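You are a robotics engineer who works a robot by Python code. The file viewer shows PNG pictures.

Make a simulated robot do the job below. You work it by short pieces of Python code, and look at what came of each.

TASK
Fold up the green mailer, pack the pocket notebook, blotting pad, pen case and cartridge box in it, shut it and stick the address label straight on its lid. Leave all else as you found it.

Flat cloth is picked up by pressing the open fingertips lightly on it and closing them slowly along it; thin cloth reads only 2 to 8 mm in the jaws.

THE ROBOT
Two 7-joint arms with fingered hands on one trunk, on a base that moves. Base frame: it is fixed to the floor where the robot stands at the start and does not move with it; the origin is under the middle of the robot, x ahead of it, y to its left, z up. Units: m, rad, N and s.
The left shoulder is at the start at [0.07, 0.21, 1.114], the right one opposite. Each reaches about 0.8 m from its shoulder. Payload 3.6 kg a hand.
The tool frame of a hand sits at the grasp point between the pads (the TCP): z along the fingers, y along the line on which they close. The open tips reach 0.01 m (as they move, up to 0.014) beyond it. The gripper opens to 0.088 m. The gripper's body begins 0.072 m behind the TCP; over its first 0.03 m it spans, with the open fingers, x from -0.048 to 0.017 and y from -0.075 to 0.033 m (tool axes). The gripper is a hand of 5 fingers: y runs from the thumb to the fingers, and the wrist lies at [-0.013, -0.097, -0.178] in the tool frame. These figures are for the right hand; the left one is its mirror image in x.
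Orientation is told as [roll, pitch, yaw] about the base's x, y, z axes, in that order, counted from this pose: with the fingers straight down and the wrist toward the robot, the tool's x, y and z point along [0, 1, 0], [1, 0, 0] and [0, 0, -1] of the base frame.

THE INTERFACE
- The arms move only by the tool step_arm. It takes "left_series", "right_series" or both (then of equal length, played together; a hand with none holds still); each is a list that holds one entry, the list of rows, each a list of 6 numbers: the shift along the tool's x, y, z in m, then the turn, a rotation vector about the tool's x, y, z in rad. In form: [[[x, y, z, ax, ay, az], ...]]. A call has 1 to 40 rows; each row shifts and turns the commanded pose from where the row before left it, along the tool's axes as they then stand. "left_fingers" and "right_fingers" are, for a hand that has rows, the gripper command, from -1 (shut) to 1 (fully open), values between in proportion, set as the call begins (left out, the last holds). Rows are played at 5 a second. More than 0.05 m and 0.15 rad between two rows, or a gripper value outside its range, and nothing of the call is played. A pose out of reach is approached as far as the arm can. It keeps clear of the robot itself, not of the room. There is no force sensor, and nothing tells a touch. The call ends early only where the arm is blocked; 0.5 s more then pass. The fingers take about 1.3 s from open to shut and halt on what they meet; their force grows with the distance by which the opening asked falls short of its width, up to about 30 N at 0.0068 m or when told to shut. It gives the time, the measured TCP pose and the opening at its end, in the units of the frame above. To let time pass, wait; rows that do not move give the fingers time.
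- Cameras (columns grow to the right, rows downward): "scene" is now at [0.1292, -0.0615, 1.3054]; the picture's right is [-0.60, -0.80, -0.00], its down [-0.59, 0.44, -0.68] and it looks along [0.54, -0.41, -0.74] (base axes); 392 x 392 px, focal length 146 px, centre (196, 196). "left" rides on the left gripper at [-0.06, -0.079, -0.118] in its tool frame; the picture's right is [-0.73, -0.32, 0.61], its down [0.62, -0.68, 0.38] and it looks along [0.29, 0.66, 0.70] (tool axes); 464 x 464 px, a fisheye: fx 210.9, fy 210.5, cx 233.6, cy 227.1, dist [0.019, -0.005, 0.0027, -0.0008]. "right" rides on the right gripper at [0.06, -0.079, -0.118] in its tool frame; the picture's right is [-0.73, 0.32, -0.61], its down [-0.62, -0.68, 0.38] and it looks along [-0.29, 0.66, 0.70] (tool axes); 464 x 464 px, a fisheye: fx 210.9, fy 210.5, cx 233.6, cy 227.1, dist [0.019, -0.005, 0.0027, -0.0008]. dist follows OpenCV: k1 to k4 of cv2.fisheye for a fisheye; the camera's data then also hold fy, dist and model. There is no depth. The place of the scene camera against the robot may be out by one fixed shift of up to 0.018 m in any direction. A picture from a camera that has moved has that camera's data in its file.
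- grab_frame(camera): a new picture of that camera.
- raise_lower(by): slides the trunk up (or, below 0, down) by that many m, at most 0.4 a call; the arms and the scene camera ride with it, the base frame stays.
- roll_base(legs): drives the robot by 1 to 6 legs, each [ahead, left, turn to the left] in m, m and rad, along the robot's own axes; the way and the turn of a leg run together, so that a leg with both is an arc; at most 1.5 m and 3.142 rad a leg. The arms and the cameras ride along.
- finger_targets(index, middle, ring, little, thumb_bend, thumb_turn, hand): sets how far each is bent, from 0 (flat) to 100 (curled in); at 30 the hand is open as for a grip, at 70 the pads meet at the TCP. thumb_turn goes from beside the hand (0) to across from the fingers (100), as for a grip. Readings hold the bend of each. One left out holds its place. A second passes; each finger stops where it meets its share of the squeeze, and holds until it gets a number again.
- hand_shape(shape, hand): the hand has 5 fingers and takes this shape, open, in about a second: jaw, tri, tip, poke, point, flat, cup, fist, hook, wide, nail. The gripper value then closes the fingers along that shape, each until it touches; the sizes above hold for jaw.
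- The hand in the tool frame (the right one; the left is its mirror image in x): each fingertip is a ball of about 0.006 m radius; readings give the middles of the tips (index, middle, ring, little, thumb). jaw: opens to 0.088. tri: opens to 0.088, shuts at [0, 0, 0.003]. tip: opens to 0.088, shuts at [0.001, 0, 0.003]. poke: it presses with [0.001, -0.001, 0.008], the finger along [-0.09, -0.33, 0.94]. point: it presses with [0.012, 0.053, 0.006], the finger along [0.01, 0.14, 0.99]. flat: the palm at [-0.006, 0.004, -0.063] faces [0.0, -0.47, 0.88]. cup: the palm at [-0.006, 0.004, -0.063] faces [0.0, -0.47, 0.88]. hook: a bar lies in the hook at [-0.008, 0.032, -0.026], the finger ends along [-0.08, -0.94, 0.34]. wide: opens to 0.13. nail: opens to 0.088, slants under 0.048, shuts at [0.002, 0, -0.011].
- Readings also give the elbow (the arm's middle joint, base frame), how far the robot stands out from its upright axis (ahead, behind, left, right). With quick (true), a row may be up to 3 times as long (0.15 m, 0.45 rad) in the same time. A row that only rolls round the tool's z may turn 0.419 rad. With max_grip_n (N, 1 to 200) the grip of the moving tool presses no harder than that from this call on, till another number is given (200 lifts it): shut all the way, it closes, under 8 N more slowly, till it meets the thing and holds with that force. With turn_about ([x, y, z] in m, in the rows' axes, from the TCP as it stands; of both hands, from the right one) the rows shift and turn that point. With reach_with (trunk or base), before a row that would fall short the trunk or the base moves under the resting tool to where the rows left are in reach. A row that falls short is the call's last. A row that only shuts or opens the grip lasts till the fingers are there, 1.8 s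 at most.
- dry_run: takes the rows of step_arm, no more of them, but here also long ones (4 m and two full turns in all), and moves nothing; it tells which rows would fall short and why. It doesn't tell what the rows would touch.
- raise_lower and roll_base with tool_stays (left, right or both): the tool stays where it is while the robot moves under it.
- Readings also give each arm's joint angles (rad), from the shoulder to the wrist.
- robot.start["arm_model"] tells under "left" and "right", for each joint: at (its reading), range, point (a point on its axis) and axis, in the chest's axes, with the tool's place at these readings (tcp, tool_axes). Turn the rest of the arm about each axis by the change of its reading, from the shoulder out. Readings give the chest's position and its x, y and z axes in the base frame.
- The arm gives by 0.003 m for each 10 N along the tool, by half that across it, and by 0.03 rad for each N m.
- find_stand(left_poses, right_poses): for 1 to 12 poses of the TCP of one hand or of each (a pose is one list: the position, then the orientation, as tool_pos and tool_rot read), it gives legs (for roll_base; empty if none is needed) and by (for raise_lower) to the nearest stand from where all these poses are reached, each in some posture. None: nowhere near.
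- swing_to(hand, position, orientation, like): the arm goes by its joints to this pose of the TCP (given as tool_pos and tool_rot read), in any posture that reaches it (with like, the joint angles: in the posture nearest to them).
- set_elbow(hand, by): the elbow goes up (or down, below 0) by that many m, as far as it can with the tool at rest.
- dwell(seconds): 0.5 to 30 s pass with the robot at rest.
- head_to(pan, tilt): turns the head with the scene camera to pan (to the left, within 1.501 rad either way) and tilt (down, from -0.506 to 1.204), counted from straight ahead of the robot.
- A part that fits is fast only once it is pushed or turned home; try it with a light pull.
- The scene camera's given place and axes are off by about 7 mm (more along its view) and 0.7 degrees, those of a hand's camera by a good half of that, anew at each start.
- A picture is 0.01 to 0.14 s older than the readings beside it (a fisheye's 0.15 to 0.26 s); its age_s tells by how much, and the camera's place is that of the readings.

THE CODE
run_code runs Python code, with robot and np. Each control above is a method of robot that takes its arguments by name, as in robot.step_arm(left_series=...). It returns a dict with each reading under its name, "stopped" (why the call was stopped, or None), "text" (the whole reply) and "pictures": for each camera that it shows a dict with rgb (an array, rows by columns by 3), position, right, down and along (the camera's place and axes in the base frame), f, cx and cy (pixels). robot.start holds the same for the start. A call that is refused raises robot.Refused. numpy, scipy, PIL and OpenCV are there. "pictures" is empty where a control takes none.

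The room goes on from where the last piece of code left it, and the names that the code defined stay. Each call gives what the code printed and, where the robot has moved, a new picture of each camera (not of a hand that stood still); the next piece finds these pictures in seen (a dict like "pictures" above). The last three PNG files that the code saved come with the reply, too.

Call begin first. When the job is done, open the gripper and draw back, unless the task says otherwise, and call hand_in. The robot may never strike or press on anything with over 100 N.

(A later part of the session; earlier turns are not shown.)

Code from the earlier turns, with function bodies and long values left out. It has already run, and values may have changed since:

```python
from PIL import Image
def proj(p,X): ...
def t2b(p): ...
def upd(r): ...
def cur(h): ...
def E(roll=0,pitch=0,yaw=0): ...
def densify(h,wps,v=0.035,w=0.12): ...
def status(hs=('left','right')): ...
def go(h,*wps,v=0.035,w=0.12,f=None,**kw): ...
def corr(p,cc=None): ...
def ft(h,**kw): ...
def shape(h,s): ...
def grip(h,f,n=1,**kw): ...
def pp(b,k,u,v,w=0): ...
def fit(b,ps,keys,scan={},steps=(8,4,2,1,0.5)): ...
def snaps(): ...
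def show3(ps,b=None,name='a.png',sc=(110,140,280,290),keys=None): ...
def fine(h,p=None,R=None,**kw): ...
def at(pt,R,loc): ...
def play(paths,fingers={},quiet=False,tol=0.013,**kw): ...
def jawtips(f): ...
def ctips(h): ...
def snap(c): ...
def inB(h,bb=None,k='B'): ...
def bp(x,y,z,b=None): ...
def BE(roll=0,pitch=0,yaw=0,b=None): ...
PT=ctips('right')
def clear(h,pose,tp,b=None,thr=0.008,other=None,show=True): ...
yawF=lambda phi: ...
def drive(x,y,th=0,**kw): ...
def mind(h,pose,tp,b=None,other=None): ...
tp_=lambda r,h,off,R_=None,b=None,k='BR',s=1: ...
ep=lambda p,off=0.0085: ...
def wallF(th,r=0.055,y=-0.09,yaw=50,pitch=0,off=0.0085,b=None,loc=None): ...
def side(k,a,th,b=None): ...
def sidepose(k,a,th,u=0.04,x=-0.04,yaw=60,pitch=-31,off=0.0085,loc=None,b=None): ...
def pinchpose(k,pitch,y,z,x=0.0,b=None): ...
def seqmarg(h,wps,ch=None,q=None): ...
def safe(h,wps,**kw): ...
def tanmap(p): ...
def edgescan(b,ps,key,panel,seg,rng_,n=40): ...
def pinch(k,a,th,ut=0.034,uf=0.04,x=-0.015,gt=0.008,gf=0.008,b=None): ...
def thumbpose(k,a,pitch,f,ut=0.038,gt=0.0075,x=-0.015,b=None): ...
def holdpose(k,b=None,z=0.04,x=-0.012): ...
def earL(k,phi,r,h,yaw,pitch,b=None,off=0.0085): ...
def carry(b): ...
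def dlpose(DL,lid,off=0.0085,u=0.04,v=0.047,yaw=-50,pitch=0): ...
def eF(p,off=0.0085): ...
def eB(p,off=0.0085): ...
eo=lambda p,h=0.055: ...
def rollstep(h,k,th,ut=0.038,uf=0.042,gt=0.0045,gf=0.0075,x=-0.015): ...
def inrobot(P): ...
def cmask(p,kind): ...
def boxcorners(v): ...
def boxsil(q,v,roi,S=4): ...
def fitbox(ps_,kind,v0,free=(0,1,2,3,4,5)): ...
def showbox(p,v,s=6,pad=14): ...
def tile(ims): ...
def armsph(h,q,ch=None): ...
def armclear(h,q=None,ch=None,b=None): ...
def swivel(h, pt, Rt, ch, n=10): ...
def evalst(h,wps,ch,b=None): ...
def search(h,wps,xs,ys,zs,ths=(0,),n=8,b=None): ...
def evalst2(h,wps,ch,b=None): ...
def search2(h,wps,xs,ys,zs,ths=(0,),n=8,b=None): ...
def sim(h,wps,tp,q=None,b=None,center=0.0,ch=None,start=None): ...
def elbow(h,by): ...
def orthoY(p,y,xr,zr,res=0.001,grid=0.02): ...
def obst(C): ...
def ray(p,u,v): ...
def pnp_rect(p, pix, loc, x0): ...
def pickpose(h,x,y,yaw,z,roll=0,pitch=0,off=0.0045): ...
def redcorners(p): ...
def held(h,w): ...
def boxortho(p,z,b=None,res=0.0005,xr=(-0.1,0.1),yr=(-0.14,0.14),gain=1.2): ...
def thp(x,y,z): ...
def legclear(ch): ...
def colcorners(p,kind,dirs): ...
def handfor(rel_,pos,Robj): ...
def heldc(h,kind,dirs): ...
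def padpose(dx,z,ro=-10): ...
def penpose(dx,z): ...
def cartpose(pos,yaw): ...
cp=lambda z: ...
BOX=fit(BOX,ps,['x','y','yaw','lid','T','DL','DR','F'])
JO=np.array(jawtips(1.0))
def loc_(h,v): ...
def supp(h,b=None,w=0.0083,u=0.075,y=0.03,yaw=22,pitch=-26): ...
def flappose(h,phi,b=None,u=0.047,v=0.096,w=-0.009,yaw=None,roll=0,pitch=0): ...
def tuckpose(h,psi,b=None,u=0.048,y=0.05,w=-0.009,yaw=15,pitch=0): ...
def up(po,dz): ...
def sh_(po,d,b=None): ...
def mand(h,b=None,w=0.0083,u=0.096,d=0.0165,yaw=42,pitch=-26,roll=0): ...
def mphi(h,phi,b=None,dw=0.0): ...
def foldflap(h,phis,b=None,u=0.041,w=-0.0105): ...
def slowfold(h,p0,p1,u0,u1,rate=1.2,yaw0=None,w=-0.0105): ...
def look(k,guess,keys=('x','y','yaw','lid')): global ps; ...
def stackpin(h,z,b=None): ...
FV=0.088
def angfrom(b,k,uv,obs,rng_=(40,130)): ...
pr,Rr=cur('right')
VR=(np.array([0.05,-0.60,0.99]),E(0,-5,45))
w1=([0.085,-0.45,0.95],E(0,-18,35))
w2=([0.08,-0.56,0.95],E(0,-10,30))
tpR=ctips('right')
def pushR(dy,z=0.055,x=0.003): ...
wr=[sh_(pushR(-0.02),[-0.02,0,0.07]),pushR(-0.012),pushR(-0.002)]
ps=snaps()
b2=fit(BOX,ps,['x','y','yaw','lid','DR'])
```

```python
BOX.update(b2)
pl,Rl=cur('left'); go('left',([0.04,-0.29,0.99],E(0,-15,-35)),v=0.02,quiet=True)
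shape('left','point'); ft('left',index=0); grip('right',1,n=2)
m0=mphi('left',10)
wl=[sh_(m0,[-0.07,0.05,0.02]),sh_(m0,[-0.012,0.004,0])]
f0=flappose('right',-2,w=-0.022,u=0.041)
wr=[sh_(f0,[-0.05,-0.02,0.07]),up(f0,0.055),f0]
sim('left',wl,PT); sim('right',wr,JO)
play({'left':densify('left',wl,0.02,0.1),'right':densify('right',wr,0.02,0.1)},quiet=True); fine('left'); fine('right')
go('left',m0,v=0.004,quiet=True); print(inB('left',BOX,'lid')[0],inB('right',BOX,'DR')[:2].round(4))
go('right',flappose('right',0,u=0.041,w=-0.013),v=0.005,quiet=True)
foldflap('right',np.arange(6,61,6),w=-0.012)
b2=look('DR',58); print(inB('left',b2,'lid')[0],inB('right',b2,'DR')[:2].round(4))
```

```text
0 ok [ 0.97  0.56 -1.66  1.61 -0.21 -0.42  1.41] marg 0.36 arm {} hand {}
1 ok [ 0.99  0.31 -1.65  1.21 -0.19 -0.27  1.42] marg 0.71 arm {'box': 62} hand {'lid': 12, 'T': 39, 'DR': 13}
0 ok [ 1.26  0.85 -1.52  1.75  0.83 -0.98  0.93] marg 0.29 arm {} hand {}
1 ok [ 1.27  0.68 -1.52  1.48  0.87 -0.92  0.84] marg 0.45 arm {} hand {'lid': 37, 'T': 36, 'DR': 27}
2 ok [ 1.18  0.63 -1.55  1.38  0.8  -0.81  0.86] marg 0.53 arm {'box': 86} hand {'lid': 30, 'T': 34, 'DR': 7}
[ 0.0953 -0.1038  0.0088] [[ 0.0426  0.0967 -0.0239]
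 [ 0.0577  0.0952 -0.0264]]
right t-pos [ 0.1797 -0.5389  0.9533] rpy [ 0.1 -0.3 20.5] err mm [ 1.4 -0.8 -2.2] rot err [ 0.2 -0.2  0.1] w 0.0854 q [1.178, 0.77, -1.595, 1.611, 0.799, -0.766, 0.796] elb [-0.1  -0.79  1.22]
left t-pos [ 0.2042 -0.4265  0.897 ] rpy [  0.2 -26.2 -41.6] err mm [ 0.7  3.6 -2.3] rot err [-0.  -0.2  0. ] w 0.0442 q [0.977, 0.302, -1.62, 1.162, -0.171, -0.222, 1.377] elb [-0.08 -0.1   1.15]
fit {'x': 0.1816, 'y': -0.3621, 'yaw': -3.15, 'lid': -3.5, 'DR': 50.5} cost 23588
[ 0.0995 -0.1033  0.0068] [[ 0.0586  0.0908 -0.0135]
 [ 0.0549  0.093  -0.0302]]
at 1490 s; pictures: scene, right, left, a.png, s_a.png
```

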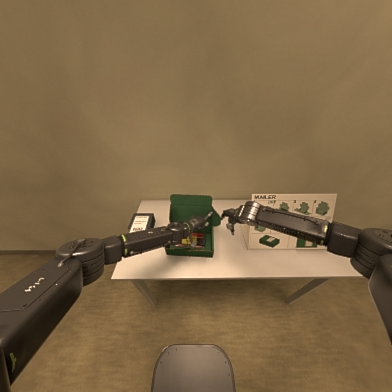

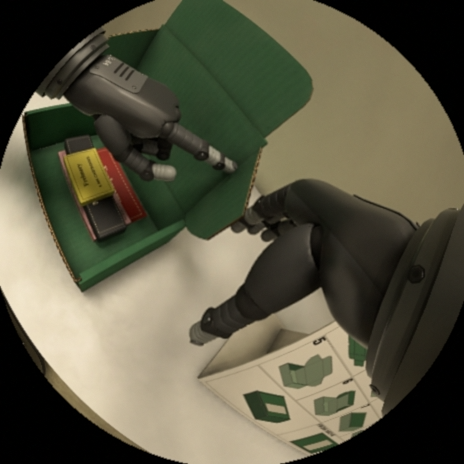

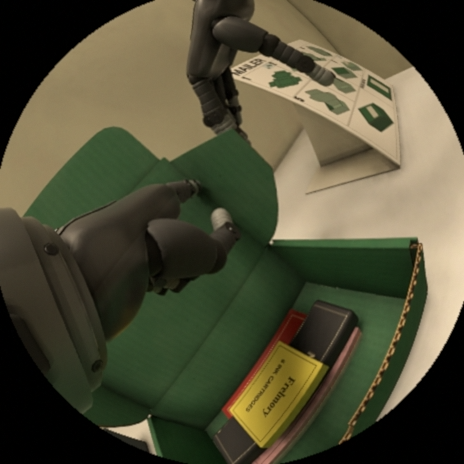

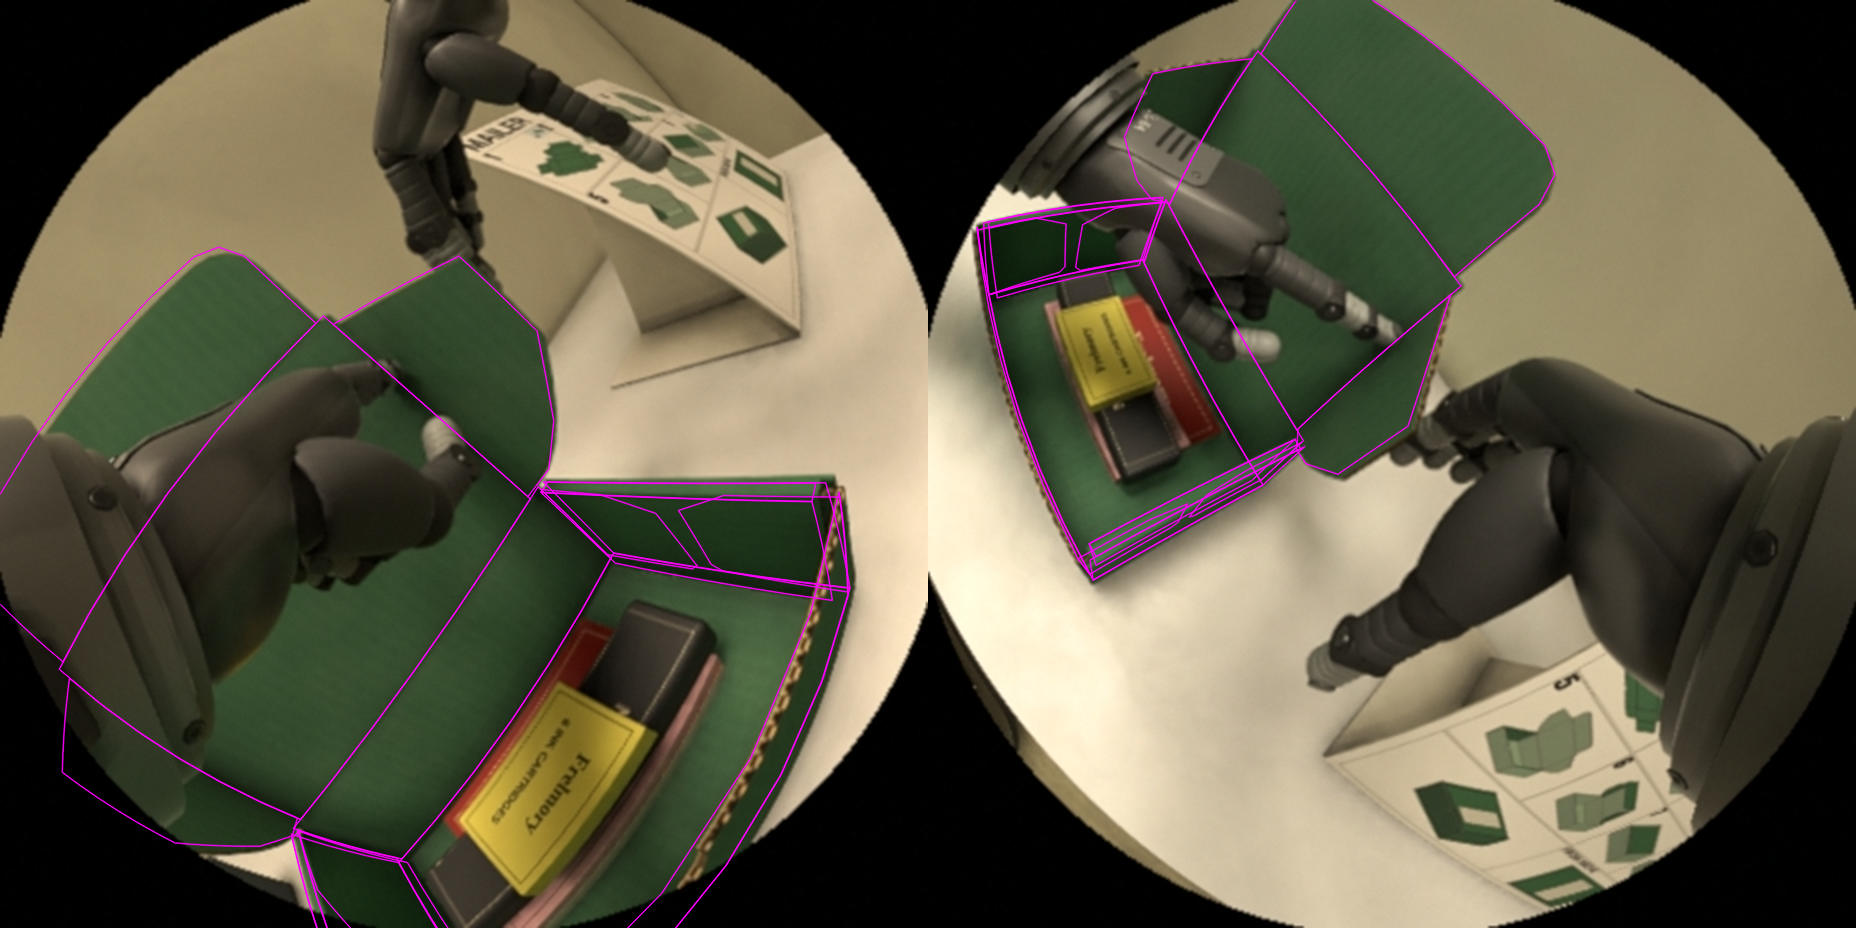

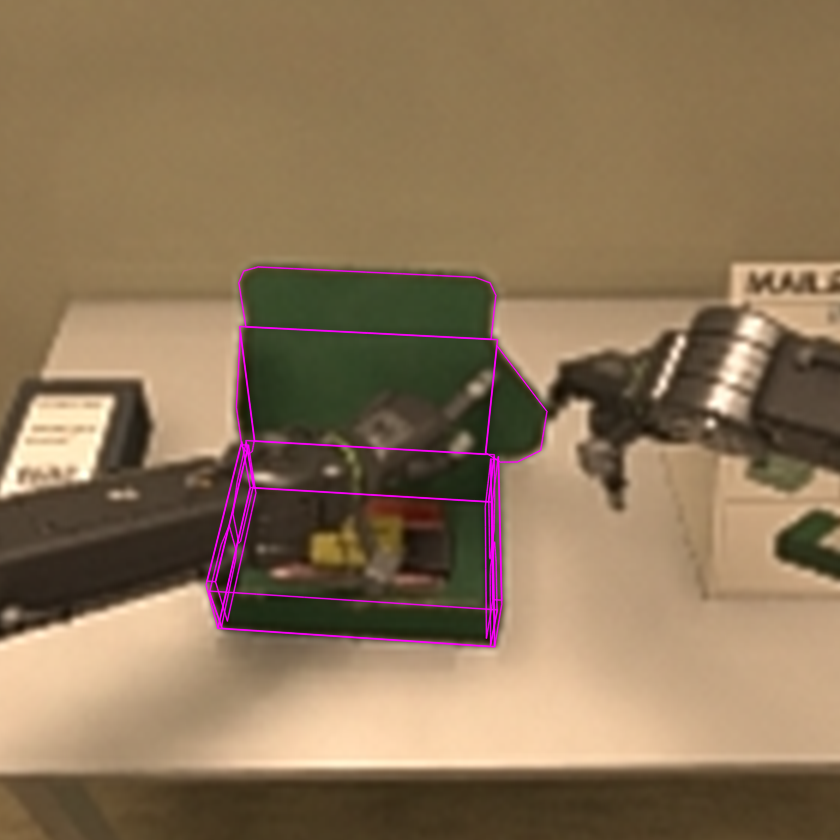

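```python
BOX.update(b2); BOX['x']=0.1795
play({'right':[flappose('right',p_,u=u_,w=-0.011) for p_,u_ in zip((53,56,60,64,68),(0.053,0.049,0.046,0.044,0.043))],'left':[mphi('left',p_) for p_ in (50,50,52,55,58)]},quiet=True)
upd(robot.dwell(seconds=14)); b2=look('DR',62); BOX.update(b2)
go('right',*[flappose('right',p_,u=0.05,w=-0.0115) for p_ in (55,45,35,25)],v=0.008,quiet=True)
pr,Rr=cur('right'); go('right',sh_((pr,Rr),[0.003,-0.008,0.01]),sh_((pr,Rr),[0.0,-0.012,0.06]),v=0.015,quiet=True)
pl,Rl=cur('left'); go('left',sh_((pl,Rl),[-0.03,0.03,0.005]),sh_((pl,Rl),[-0.09,0.05,0.03]),v=0.012)
b2=look('DR',42)
```

```text
fit {'x': 0.2035, 'y': -0.3429, 'yaw': -12.75, 'lid': -4.5, 'DR': 53.0} cost 21124
left t-pos [ 0.1334 -0.3443  0.9282] rpy [ -0.1 -26.2 -44.7] err mm [ 1.   3.8 -1.1] rot err [-0.2 -0.1  0.4] w 0.0402 q [1.005, 0.693, -1.676, 1.665, -0.209, -0.29, 1.398] elb [-0.12  0.    1.17]
fit {'x': 0.2011, 'y': -0.3417, 'yaw': -12.15, 'lid': -4.0, 'DR': 38.5} cost 15331
at 1511 s; pictures: scene, right, left, a.png, s_a.png
```

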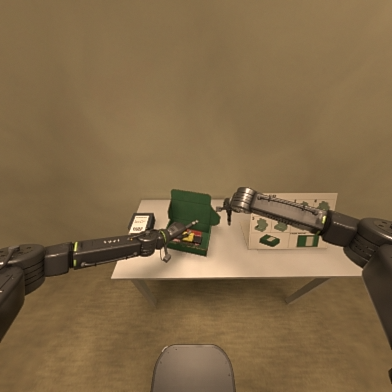

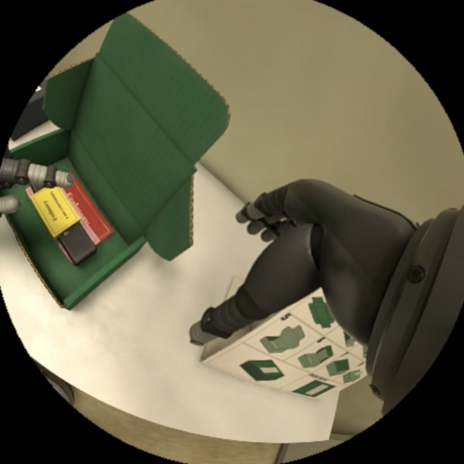

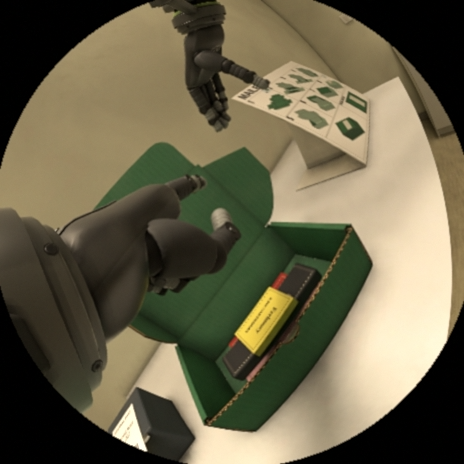

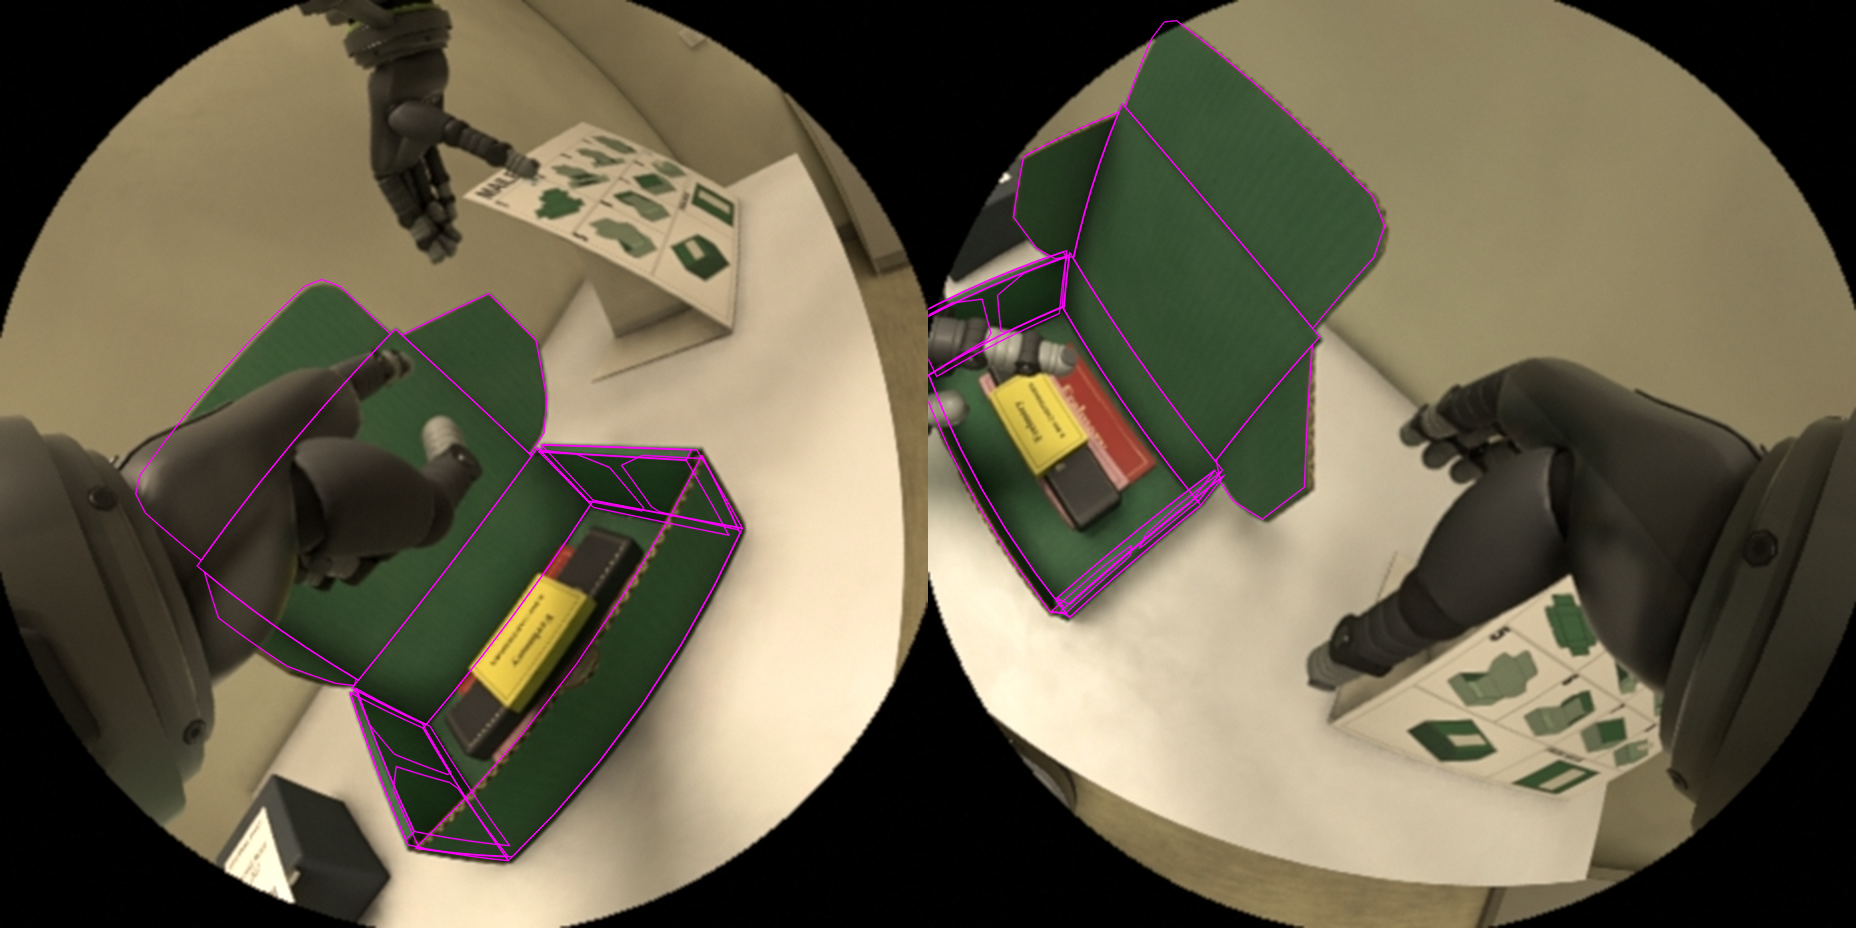

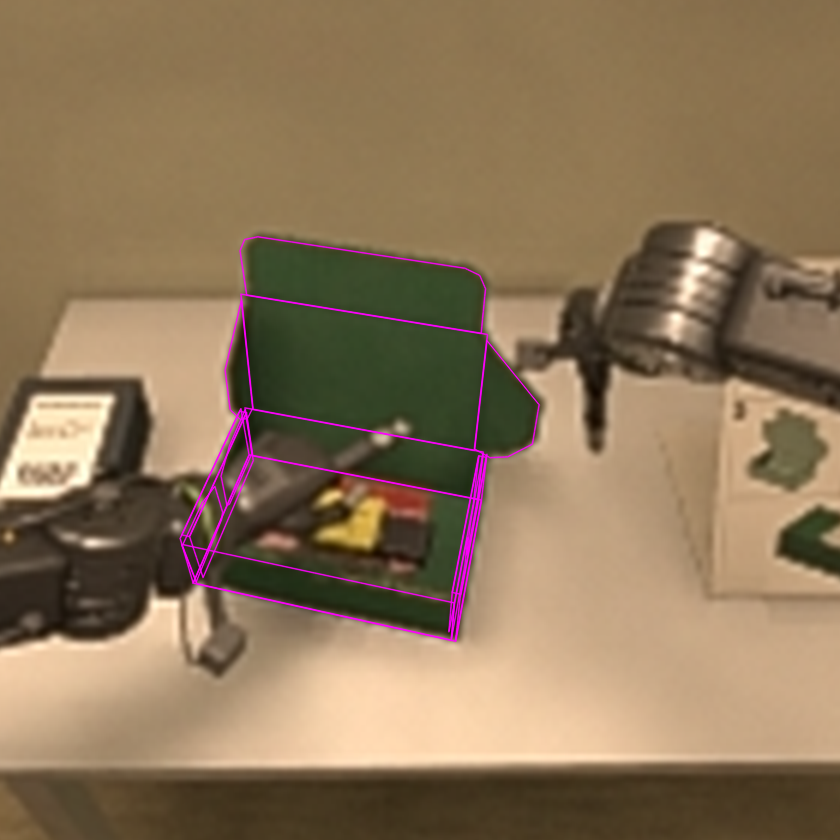

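```python
BOX.update(b2)
def stackpin(h,z,b=None,yaw=72):
    s=1 if h=='right' else -1
    return (bp(-0.018,0.002,z,b),BE(s*2,0,s*yaw,b))
for bx in (-0.36,-0.31,-0.26):
  for by in (-0.34,-0.42):
    for bz in (1.22,1.3):
      ch=(bx,by,bz,0); e=evalst('left',[stackpin('left',0.13),stackpin('left',0.055)],ch)
      print(ch,e and (e[0],e[2][-1].round(2)),seqmarg('right',[flappose('right',p_,u=0.04,v=FV) for p_ in (38,80,120)],ch))
clear('left',stackpin('left',0.055),jawtips(-0.2),BOX,thr=0.025,other=('right',flappose('right',122,u=0.04,v=FV),JO))
```

```text
(-0.36, -0.34, 1.22, 0) ([0.47, 0.53], array([ 1.12,  0.34, -1.48,  1.12,  1.74, -0.89, -0.89])) [0.25, 0.31, 0.38]
(-0.36, -0.34, 1.3, 0) ([0.53, 0.56], array([ 0.98,  0.2 , -1.41,  0.81,  1.76, -0.86, -1.15])) [0.34, 0.38, 0.44]
(-0.36, -0.42, 1.22, 0) ([0.43, 0.49], array([ 1.11,  0.52, -1.47,  1.2 ,  1.83, -0.92, -1.03])) [0.16, 0.25, 0.33]
(-0.36, -0.42, 1.3, 0) ([0.5, 0.52], array([ 0.97,  0.38, -1.41,  0.91,  1.84, -0.89, -1.26])) [0.22, 0.28, 0.36]
(-0.31, -0.34, 1.22, 0) ([0.53, 0.61], array([ 1.11,  0.46, -1.55,  1.41,  1.62, -0.8 , -0.68])) [0.18, 0.25, 0.31]
(-0.31, -0.34, 1.3, 0) ([0.62, 0.67], array([ 0.96,  0.36, -1.52,  1.17,  1.64, -0.74, -0.9 ])) [0.27, 0.31, 0.37]
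(-0.31, -0.42, 1.22, 0) ([0.51, 0.59], array([ 1.1 ,  0.65, -1.53,  1.48,  1.73, -0.83, -0.86])) [0.12, 0.2, 0.28]
(-0.31, -0.42, 1.3, 0) ([0.6, 0.64], array([ 0.94,  0.54, -1.49,  1.24,  1.75, -0.77, -1.06])) [0.13, 0.19, 0.28]
(-0.26, -0.34, 1.22, 0) ([0.57, 0.66], array([ 1.09,  0.55, -1.59,  1.65,  1.46, -0.75, -0.47])) [0.11, 0.17, 0.21]
(-0.26, -0.34, 1.3, 0) ([0.67, 0.75], array([ 0.94,  0.47, -1.59,  1.42,  1.47, -0.67, -0.67])) [0.2, 0.24, 0.3]
(-0.26, -0.42, 1.22, 0) ([0.57, 0.66], array([ 1.09,  0.76, -1.58,  1.71,  1.6 , -0.75, -0.69])) [0.09, 0.15, 0.22]
(-0.26, -0.42, 1.3, 0) ([0.68, 0.74], array([ 0.93,  0.66, -1.57,  1.49,  1.63, -0.67, -0.88])) [0.06, 0.11, 0.2]
DL: flange 12, wrist 12
at 1511 s; pictures: none, as the robot has not moved
```

```python
pl,Rl=cur('left'); go('left',([0.07,-0.31,0.97],E(0,-5,-25)),v=0.02,quiet=True)
shape('left','jaw'); grip('left',-0.2,n=3); tpL=ctips('left')
pr,Rr=cur('right'); go('right',(pr+[-0.07,-0.06,0.01],E(0,-5,15)),v=0.02,quiet=True)
drive(-0.34,-0.33,0); status()
SP=lambda z:stackpin('left',z,yaw=64)
wl=[sh_(stackpin('left',0.16,yaw=35),[-0.03,0.01,0]),sh_(SP(0.13),[-0.01,0,0]),SP(0.072)]
sim('left',wl+[SP(0.055)],tpL)
```

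```text
base [-0.3397 -0.3345  0.013 ] chest [-0.3359 -0.3332  1.3146] []
left t-pos [ 0.1318 -0.252   0.9691] rpy [  0.   -5.3 -24.9] err mm [0. 0. 0.] rot err [0. 0. 0.] w 0.0351 q [1.333, 0.744, -1.913, 2.056, 0.382, -0.911, 1.363] elb [-0.04  0.07  1.24]
right t-pos [ 0.1812 -0.5387  1.0223] rpy [-0.3 -5.3 15.2] err mm [0. 0. 0.] rot err [0. 0. 0.] w 0.086 q [1.175, 1.096, -1.513, 2.044, 0.658, -0.892, 0.988] elb [-0.11 -0.8   1.25]
0 ok [ 1.47  0.45 -2.08  1.7   0.83 -0.5   0.91] marg 0.48 arm {} hand {}
1 ok [ 1.62  0.14 -2.51  1.33  0.04  0.26  1.65] marg 0.03 arm {'box': 60} hand {}
2 ok [ 1.42  0.09 -2.48  1.07  0.02  0.32  1.59] marg 0.06 arm {'box': 21} hand {'F': 32, 'lid': 38, 'DL': 22}
3 ok [ 1.37  0.08 -2.47  1.    0.02  0.34  1.57] marg 0.09 arm {'box': 19} hand {'F': 30, 'B': 36, 'lid': 36, 'DL': 18}
at 1520 s; pictures: scene, right, left
```

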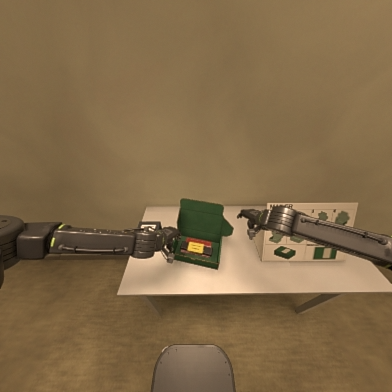

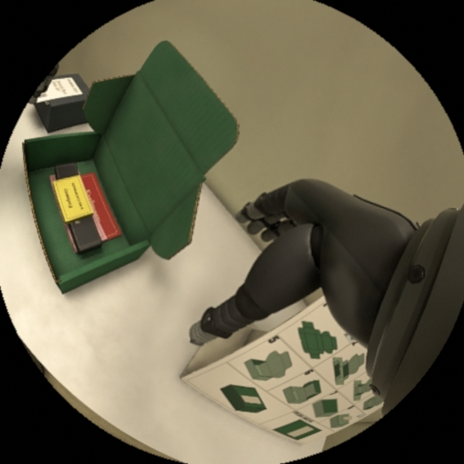

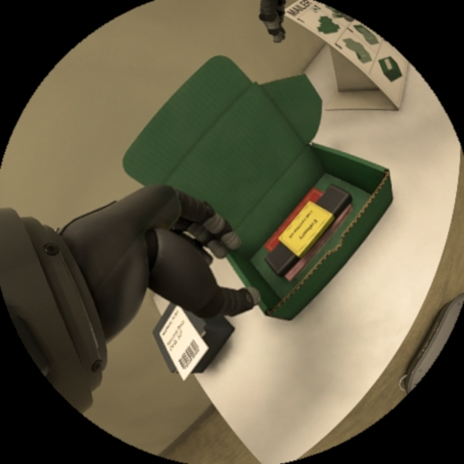

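```python
go('left',wl[0],v=0.02,quiet=True); elbow('left',-0.09)
q_=sim('left',wl[1:]+[SP(0.055)],tpL)
if q_[5]<-0.2:
    go('left',*wl[1:],v=0.015,w=0.08,quiet=True); fine('left'); status(['left']); print(inB('left',BOX,'base').round(4))
    p=snap('left'); Image.fromarray(boxortho(p,0.050,gain=1.2)).save('b.png')
```

```text
left t-pos [ 0.155  -0.3215  0.942 ] rpy [ -2.1  -0.2 -47.3] err mm [-1.7 -1.6 -0. ] rot err [-0.2 -0.1 -0.2] w 0.0351 q [1.1, 0.552, -1.587, 1.712, 0.85, -0.768, 0.522] elb [-0.03  0.02  1.19]
{'card': 397, 'box': 116, 'wall': 381, 'table': 256, 'disp': 232}
0 ok [ 1.15  0.4  -1.66  1.33  1.61 -0.67 -0.56] marg 0.70 arm {'box': 60} hand {}
1 ok [ 1.03  0.3  -1.62  1.08  1.7  -0.64 -0.79] marg 0.70 arm {'box': 21} hand {'F': 32, 'lid': 38, 'DL': 22}
2 ok [ 0.99  0.26 -1.6   1.    1.72 -0.64 -0.86] marg 0.67 arm {'box': 19} hand {'F': 30, 'B': 36, 'lid': 36, 'DL': 18}
left t-pos [ 0.1858 -0.3352  0.8522] rpy [ -2.1   0.1 -76.2] err mm [ 1.9  0.7 -1.8] rot err [ 0.   0.1 -0.1] w 0.0351 q [1.002, 0.295, -1.559, 1.07, 1.662, -0.674, -0.801] elb [-0.02 -0.06  1.15]
[[-0.0115 -0.0192  0.0674]
 [ 0.001  -0.0133  0.0673]
 [ 0.0153 -0.0087  0.0691]
 [ 0.0275 -0.0033  0.0796]
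 [-0.0265  0.0249  0.068 ]]
at 1526 s; pictures: scene, left, b.png
```

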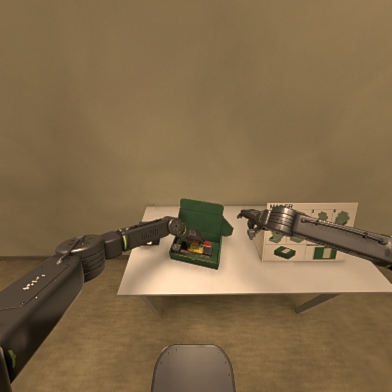

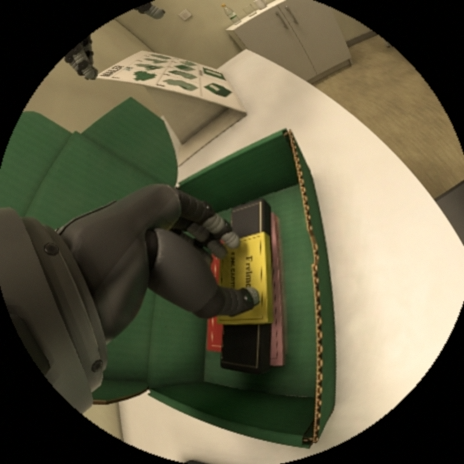

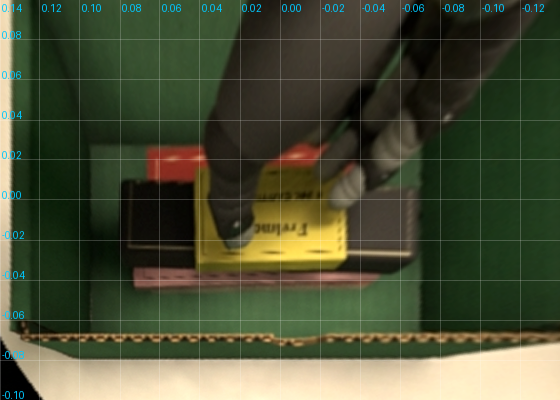

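```python
go('left',sh_(SP(0.066),[0.005,0,0]),v=0.004,quiet=True); go('left',sh_(SP(0.051),[0.005,0,0]),v=0.003); print(inB('left',BOX,'base').round(4))
f0=flappose('right',38,w=-0.020,u=0.040,v=FV); sim('right',[up(f0,0.06),f0],JO)
go('right',up(f0,0.06),f0,v=0.015,quiet=True); fine('right'); print(inB('right',BOX,'DR')[:2].round(4))
go('right',*[flappose('right',p_,u=0.040,w=-0.011,v=FV) for p_ in np.arange(40,97,7)],v=0.005)
ps=snaps(); b2=fit({**BOX,'DR':90},[ps[0],ps[2]],['lid','DR']); show3(ps,b2,sc=(130,150,270,290)); print(inB('right',b2,'DR')[:2].round(4))
```

```text
left t-pos [ 0.1911 -0.3389  0.8392] rpy [ -2.    0.  -76.3] err mm [ 2.3 -1.9  6.2] rot err [-0.   0.  -0.2] w 0.0367 q [0.969, 0.236, -1.522, 0.944, 1.7, -0.688, -0.906] elb [-0.02 -0.08  1.14]
[[-0.0057 -0.0217  0.0544]
 [ 0.0089 -0.0157  0.0552]
 [ 0.0212 -0.0113  0.0562]
 [ 0.0333 -0.0058  0.0666]
 [-0.021   0.0228  0.0555]]
0 ok [ 1.17  0.93 -1.51  1.94  0.66 -1.1   1.16] marg 0.32 arm {} hand {'lid': 38, 'DR': 24}
1 ok [ 1.06  0.88 -1.55  1.83  0.53 -0.99  1.21] marg 0.35 arm {} hand {'lid': 35, 'DR': 4}
[[ 0.0405  0.087  -0.0195]
 [ 0.0471  0.0866 -0.0337]]
right t-pos [ 0.1717 -0.4808  0.9469] rpy [ 0.1  0.1 13.5] err mm [ 2.3 -1.7 -1.8] rot err [ 0.1  0.1 -0.3] w 0.0863 q [1.072, 0.864, -1.569, 1.902, 0.541, -0.963, 1.124] elb [-0.07 -0.75  1.21]
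fit {'lid': -2.0, 'DR': 104.0} cost 9601
[[ 0.0326  0.0881 -0.018 ]
 [ 0.0219  0.0864 -0.0281]]
at 1536 s; pictures: scene, right, left, a.png, s_a.png
```

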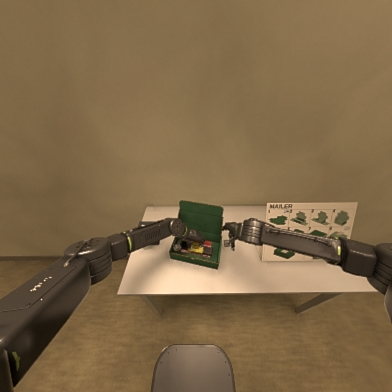

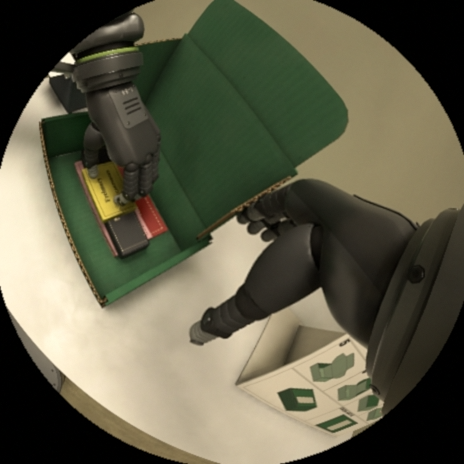

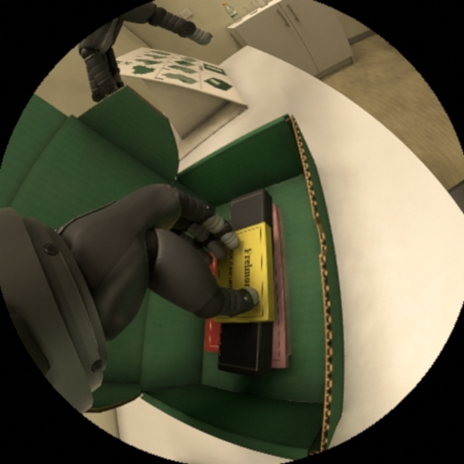

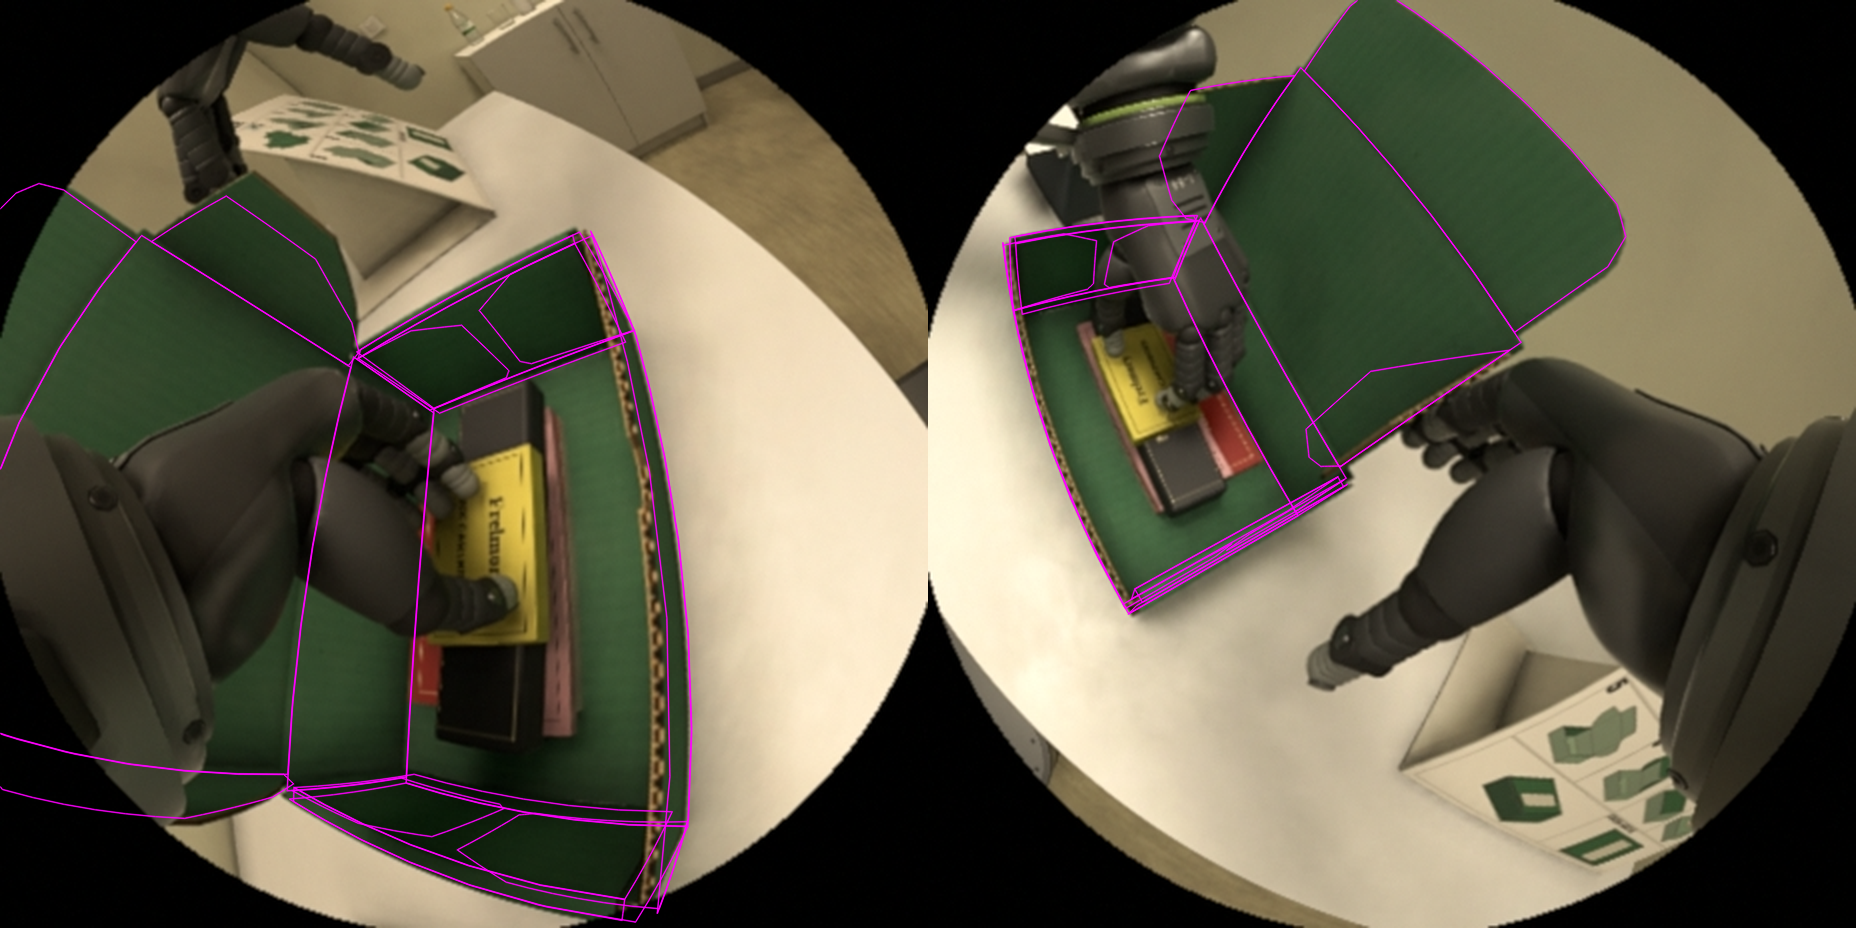

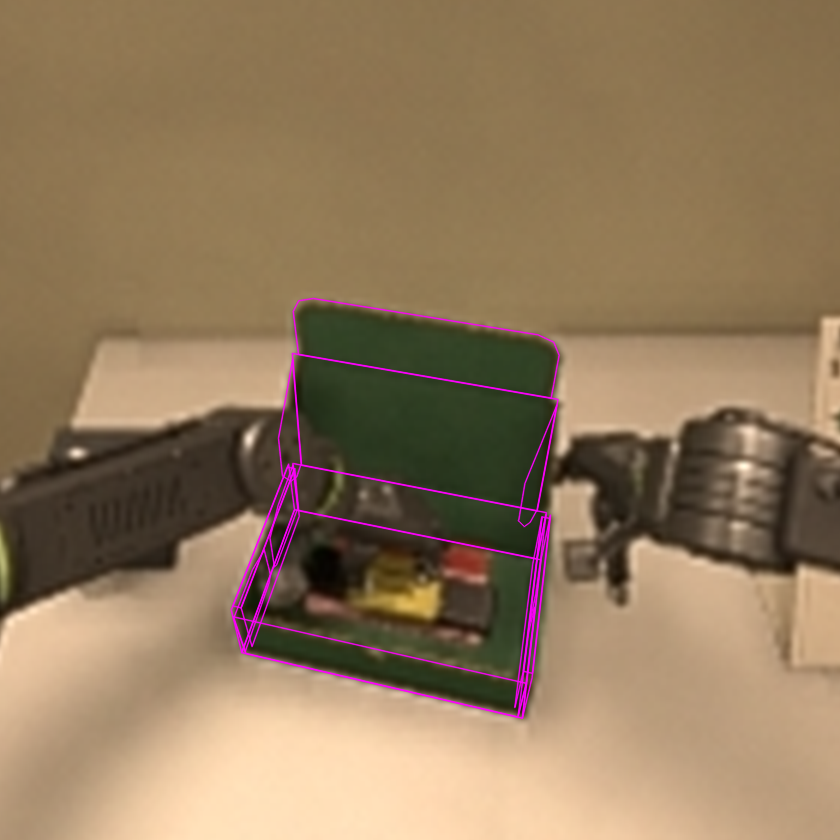

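```python
go('right',*[flappose('right',p_,u=0.038,w=-0.0095,v=FV) for p_ in np.arange(102,127,6)],v=0.004)
pr,Rr=cur('right'); go('right',sh_((pr,Rr),[0.002,0.0035,0]),v=0.002,quiet=True)
ps=snaps(); b2=fit({**BOX,'DR':118},[ps[0],ps[2]],['lid']); b2['DR']=118; show3(ps,b2,sc=(130,150,270,290),name='b.png')
upd(robot.dwell(seconds=9))
pr,Rr=cur('right'); go('right',sh_((pr,Rr),[-0.006,-0.02,0]),sh_((pr,Rr),[-0.004,-0.05,0]),v=0.005,quiet=True); go('right',sh_((pr,Rr),[-0.07,-0.06,0.05]),v=0.02,quiet=True)
ps=snaps(); b2=fit({**BOX,'DR':97},[ps[0],ps[2]],['lid']); show3(ps,b2,sc=(130,150,270,290))
```

```text
right t-pos [ 0.1802 -0.4648  0.9472] rpy [ 0.3  0.  17.5] err mm [ 0.5 -2.4 -1.1] rot err [ 0.3  0.1 -0.3] w 0.0851 q [1.089, 0.817, -1.574, 1.848, 0.583, -0.92, 1.047] elb [-0.06 -0.75  1.21]
fit {'lid': -9.0} cost 9938
fit {'lid': -7.0} cost 7270
at 1552 s; pictures: scene, right, s_b.png, a.png, s_a.png
```

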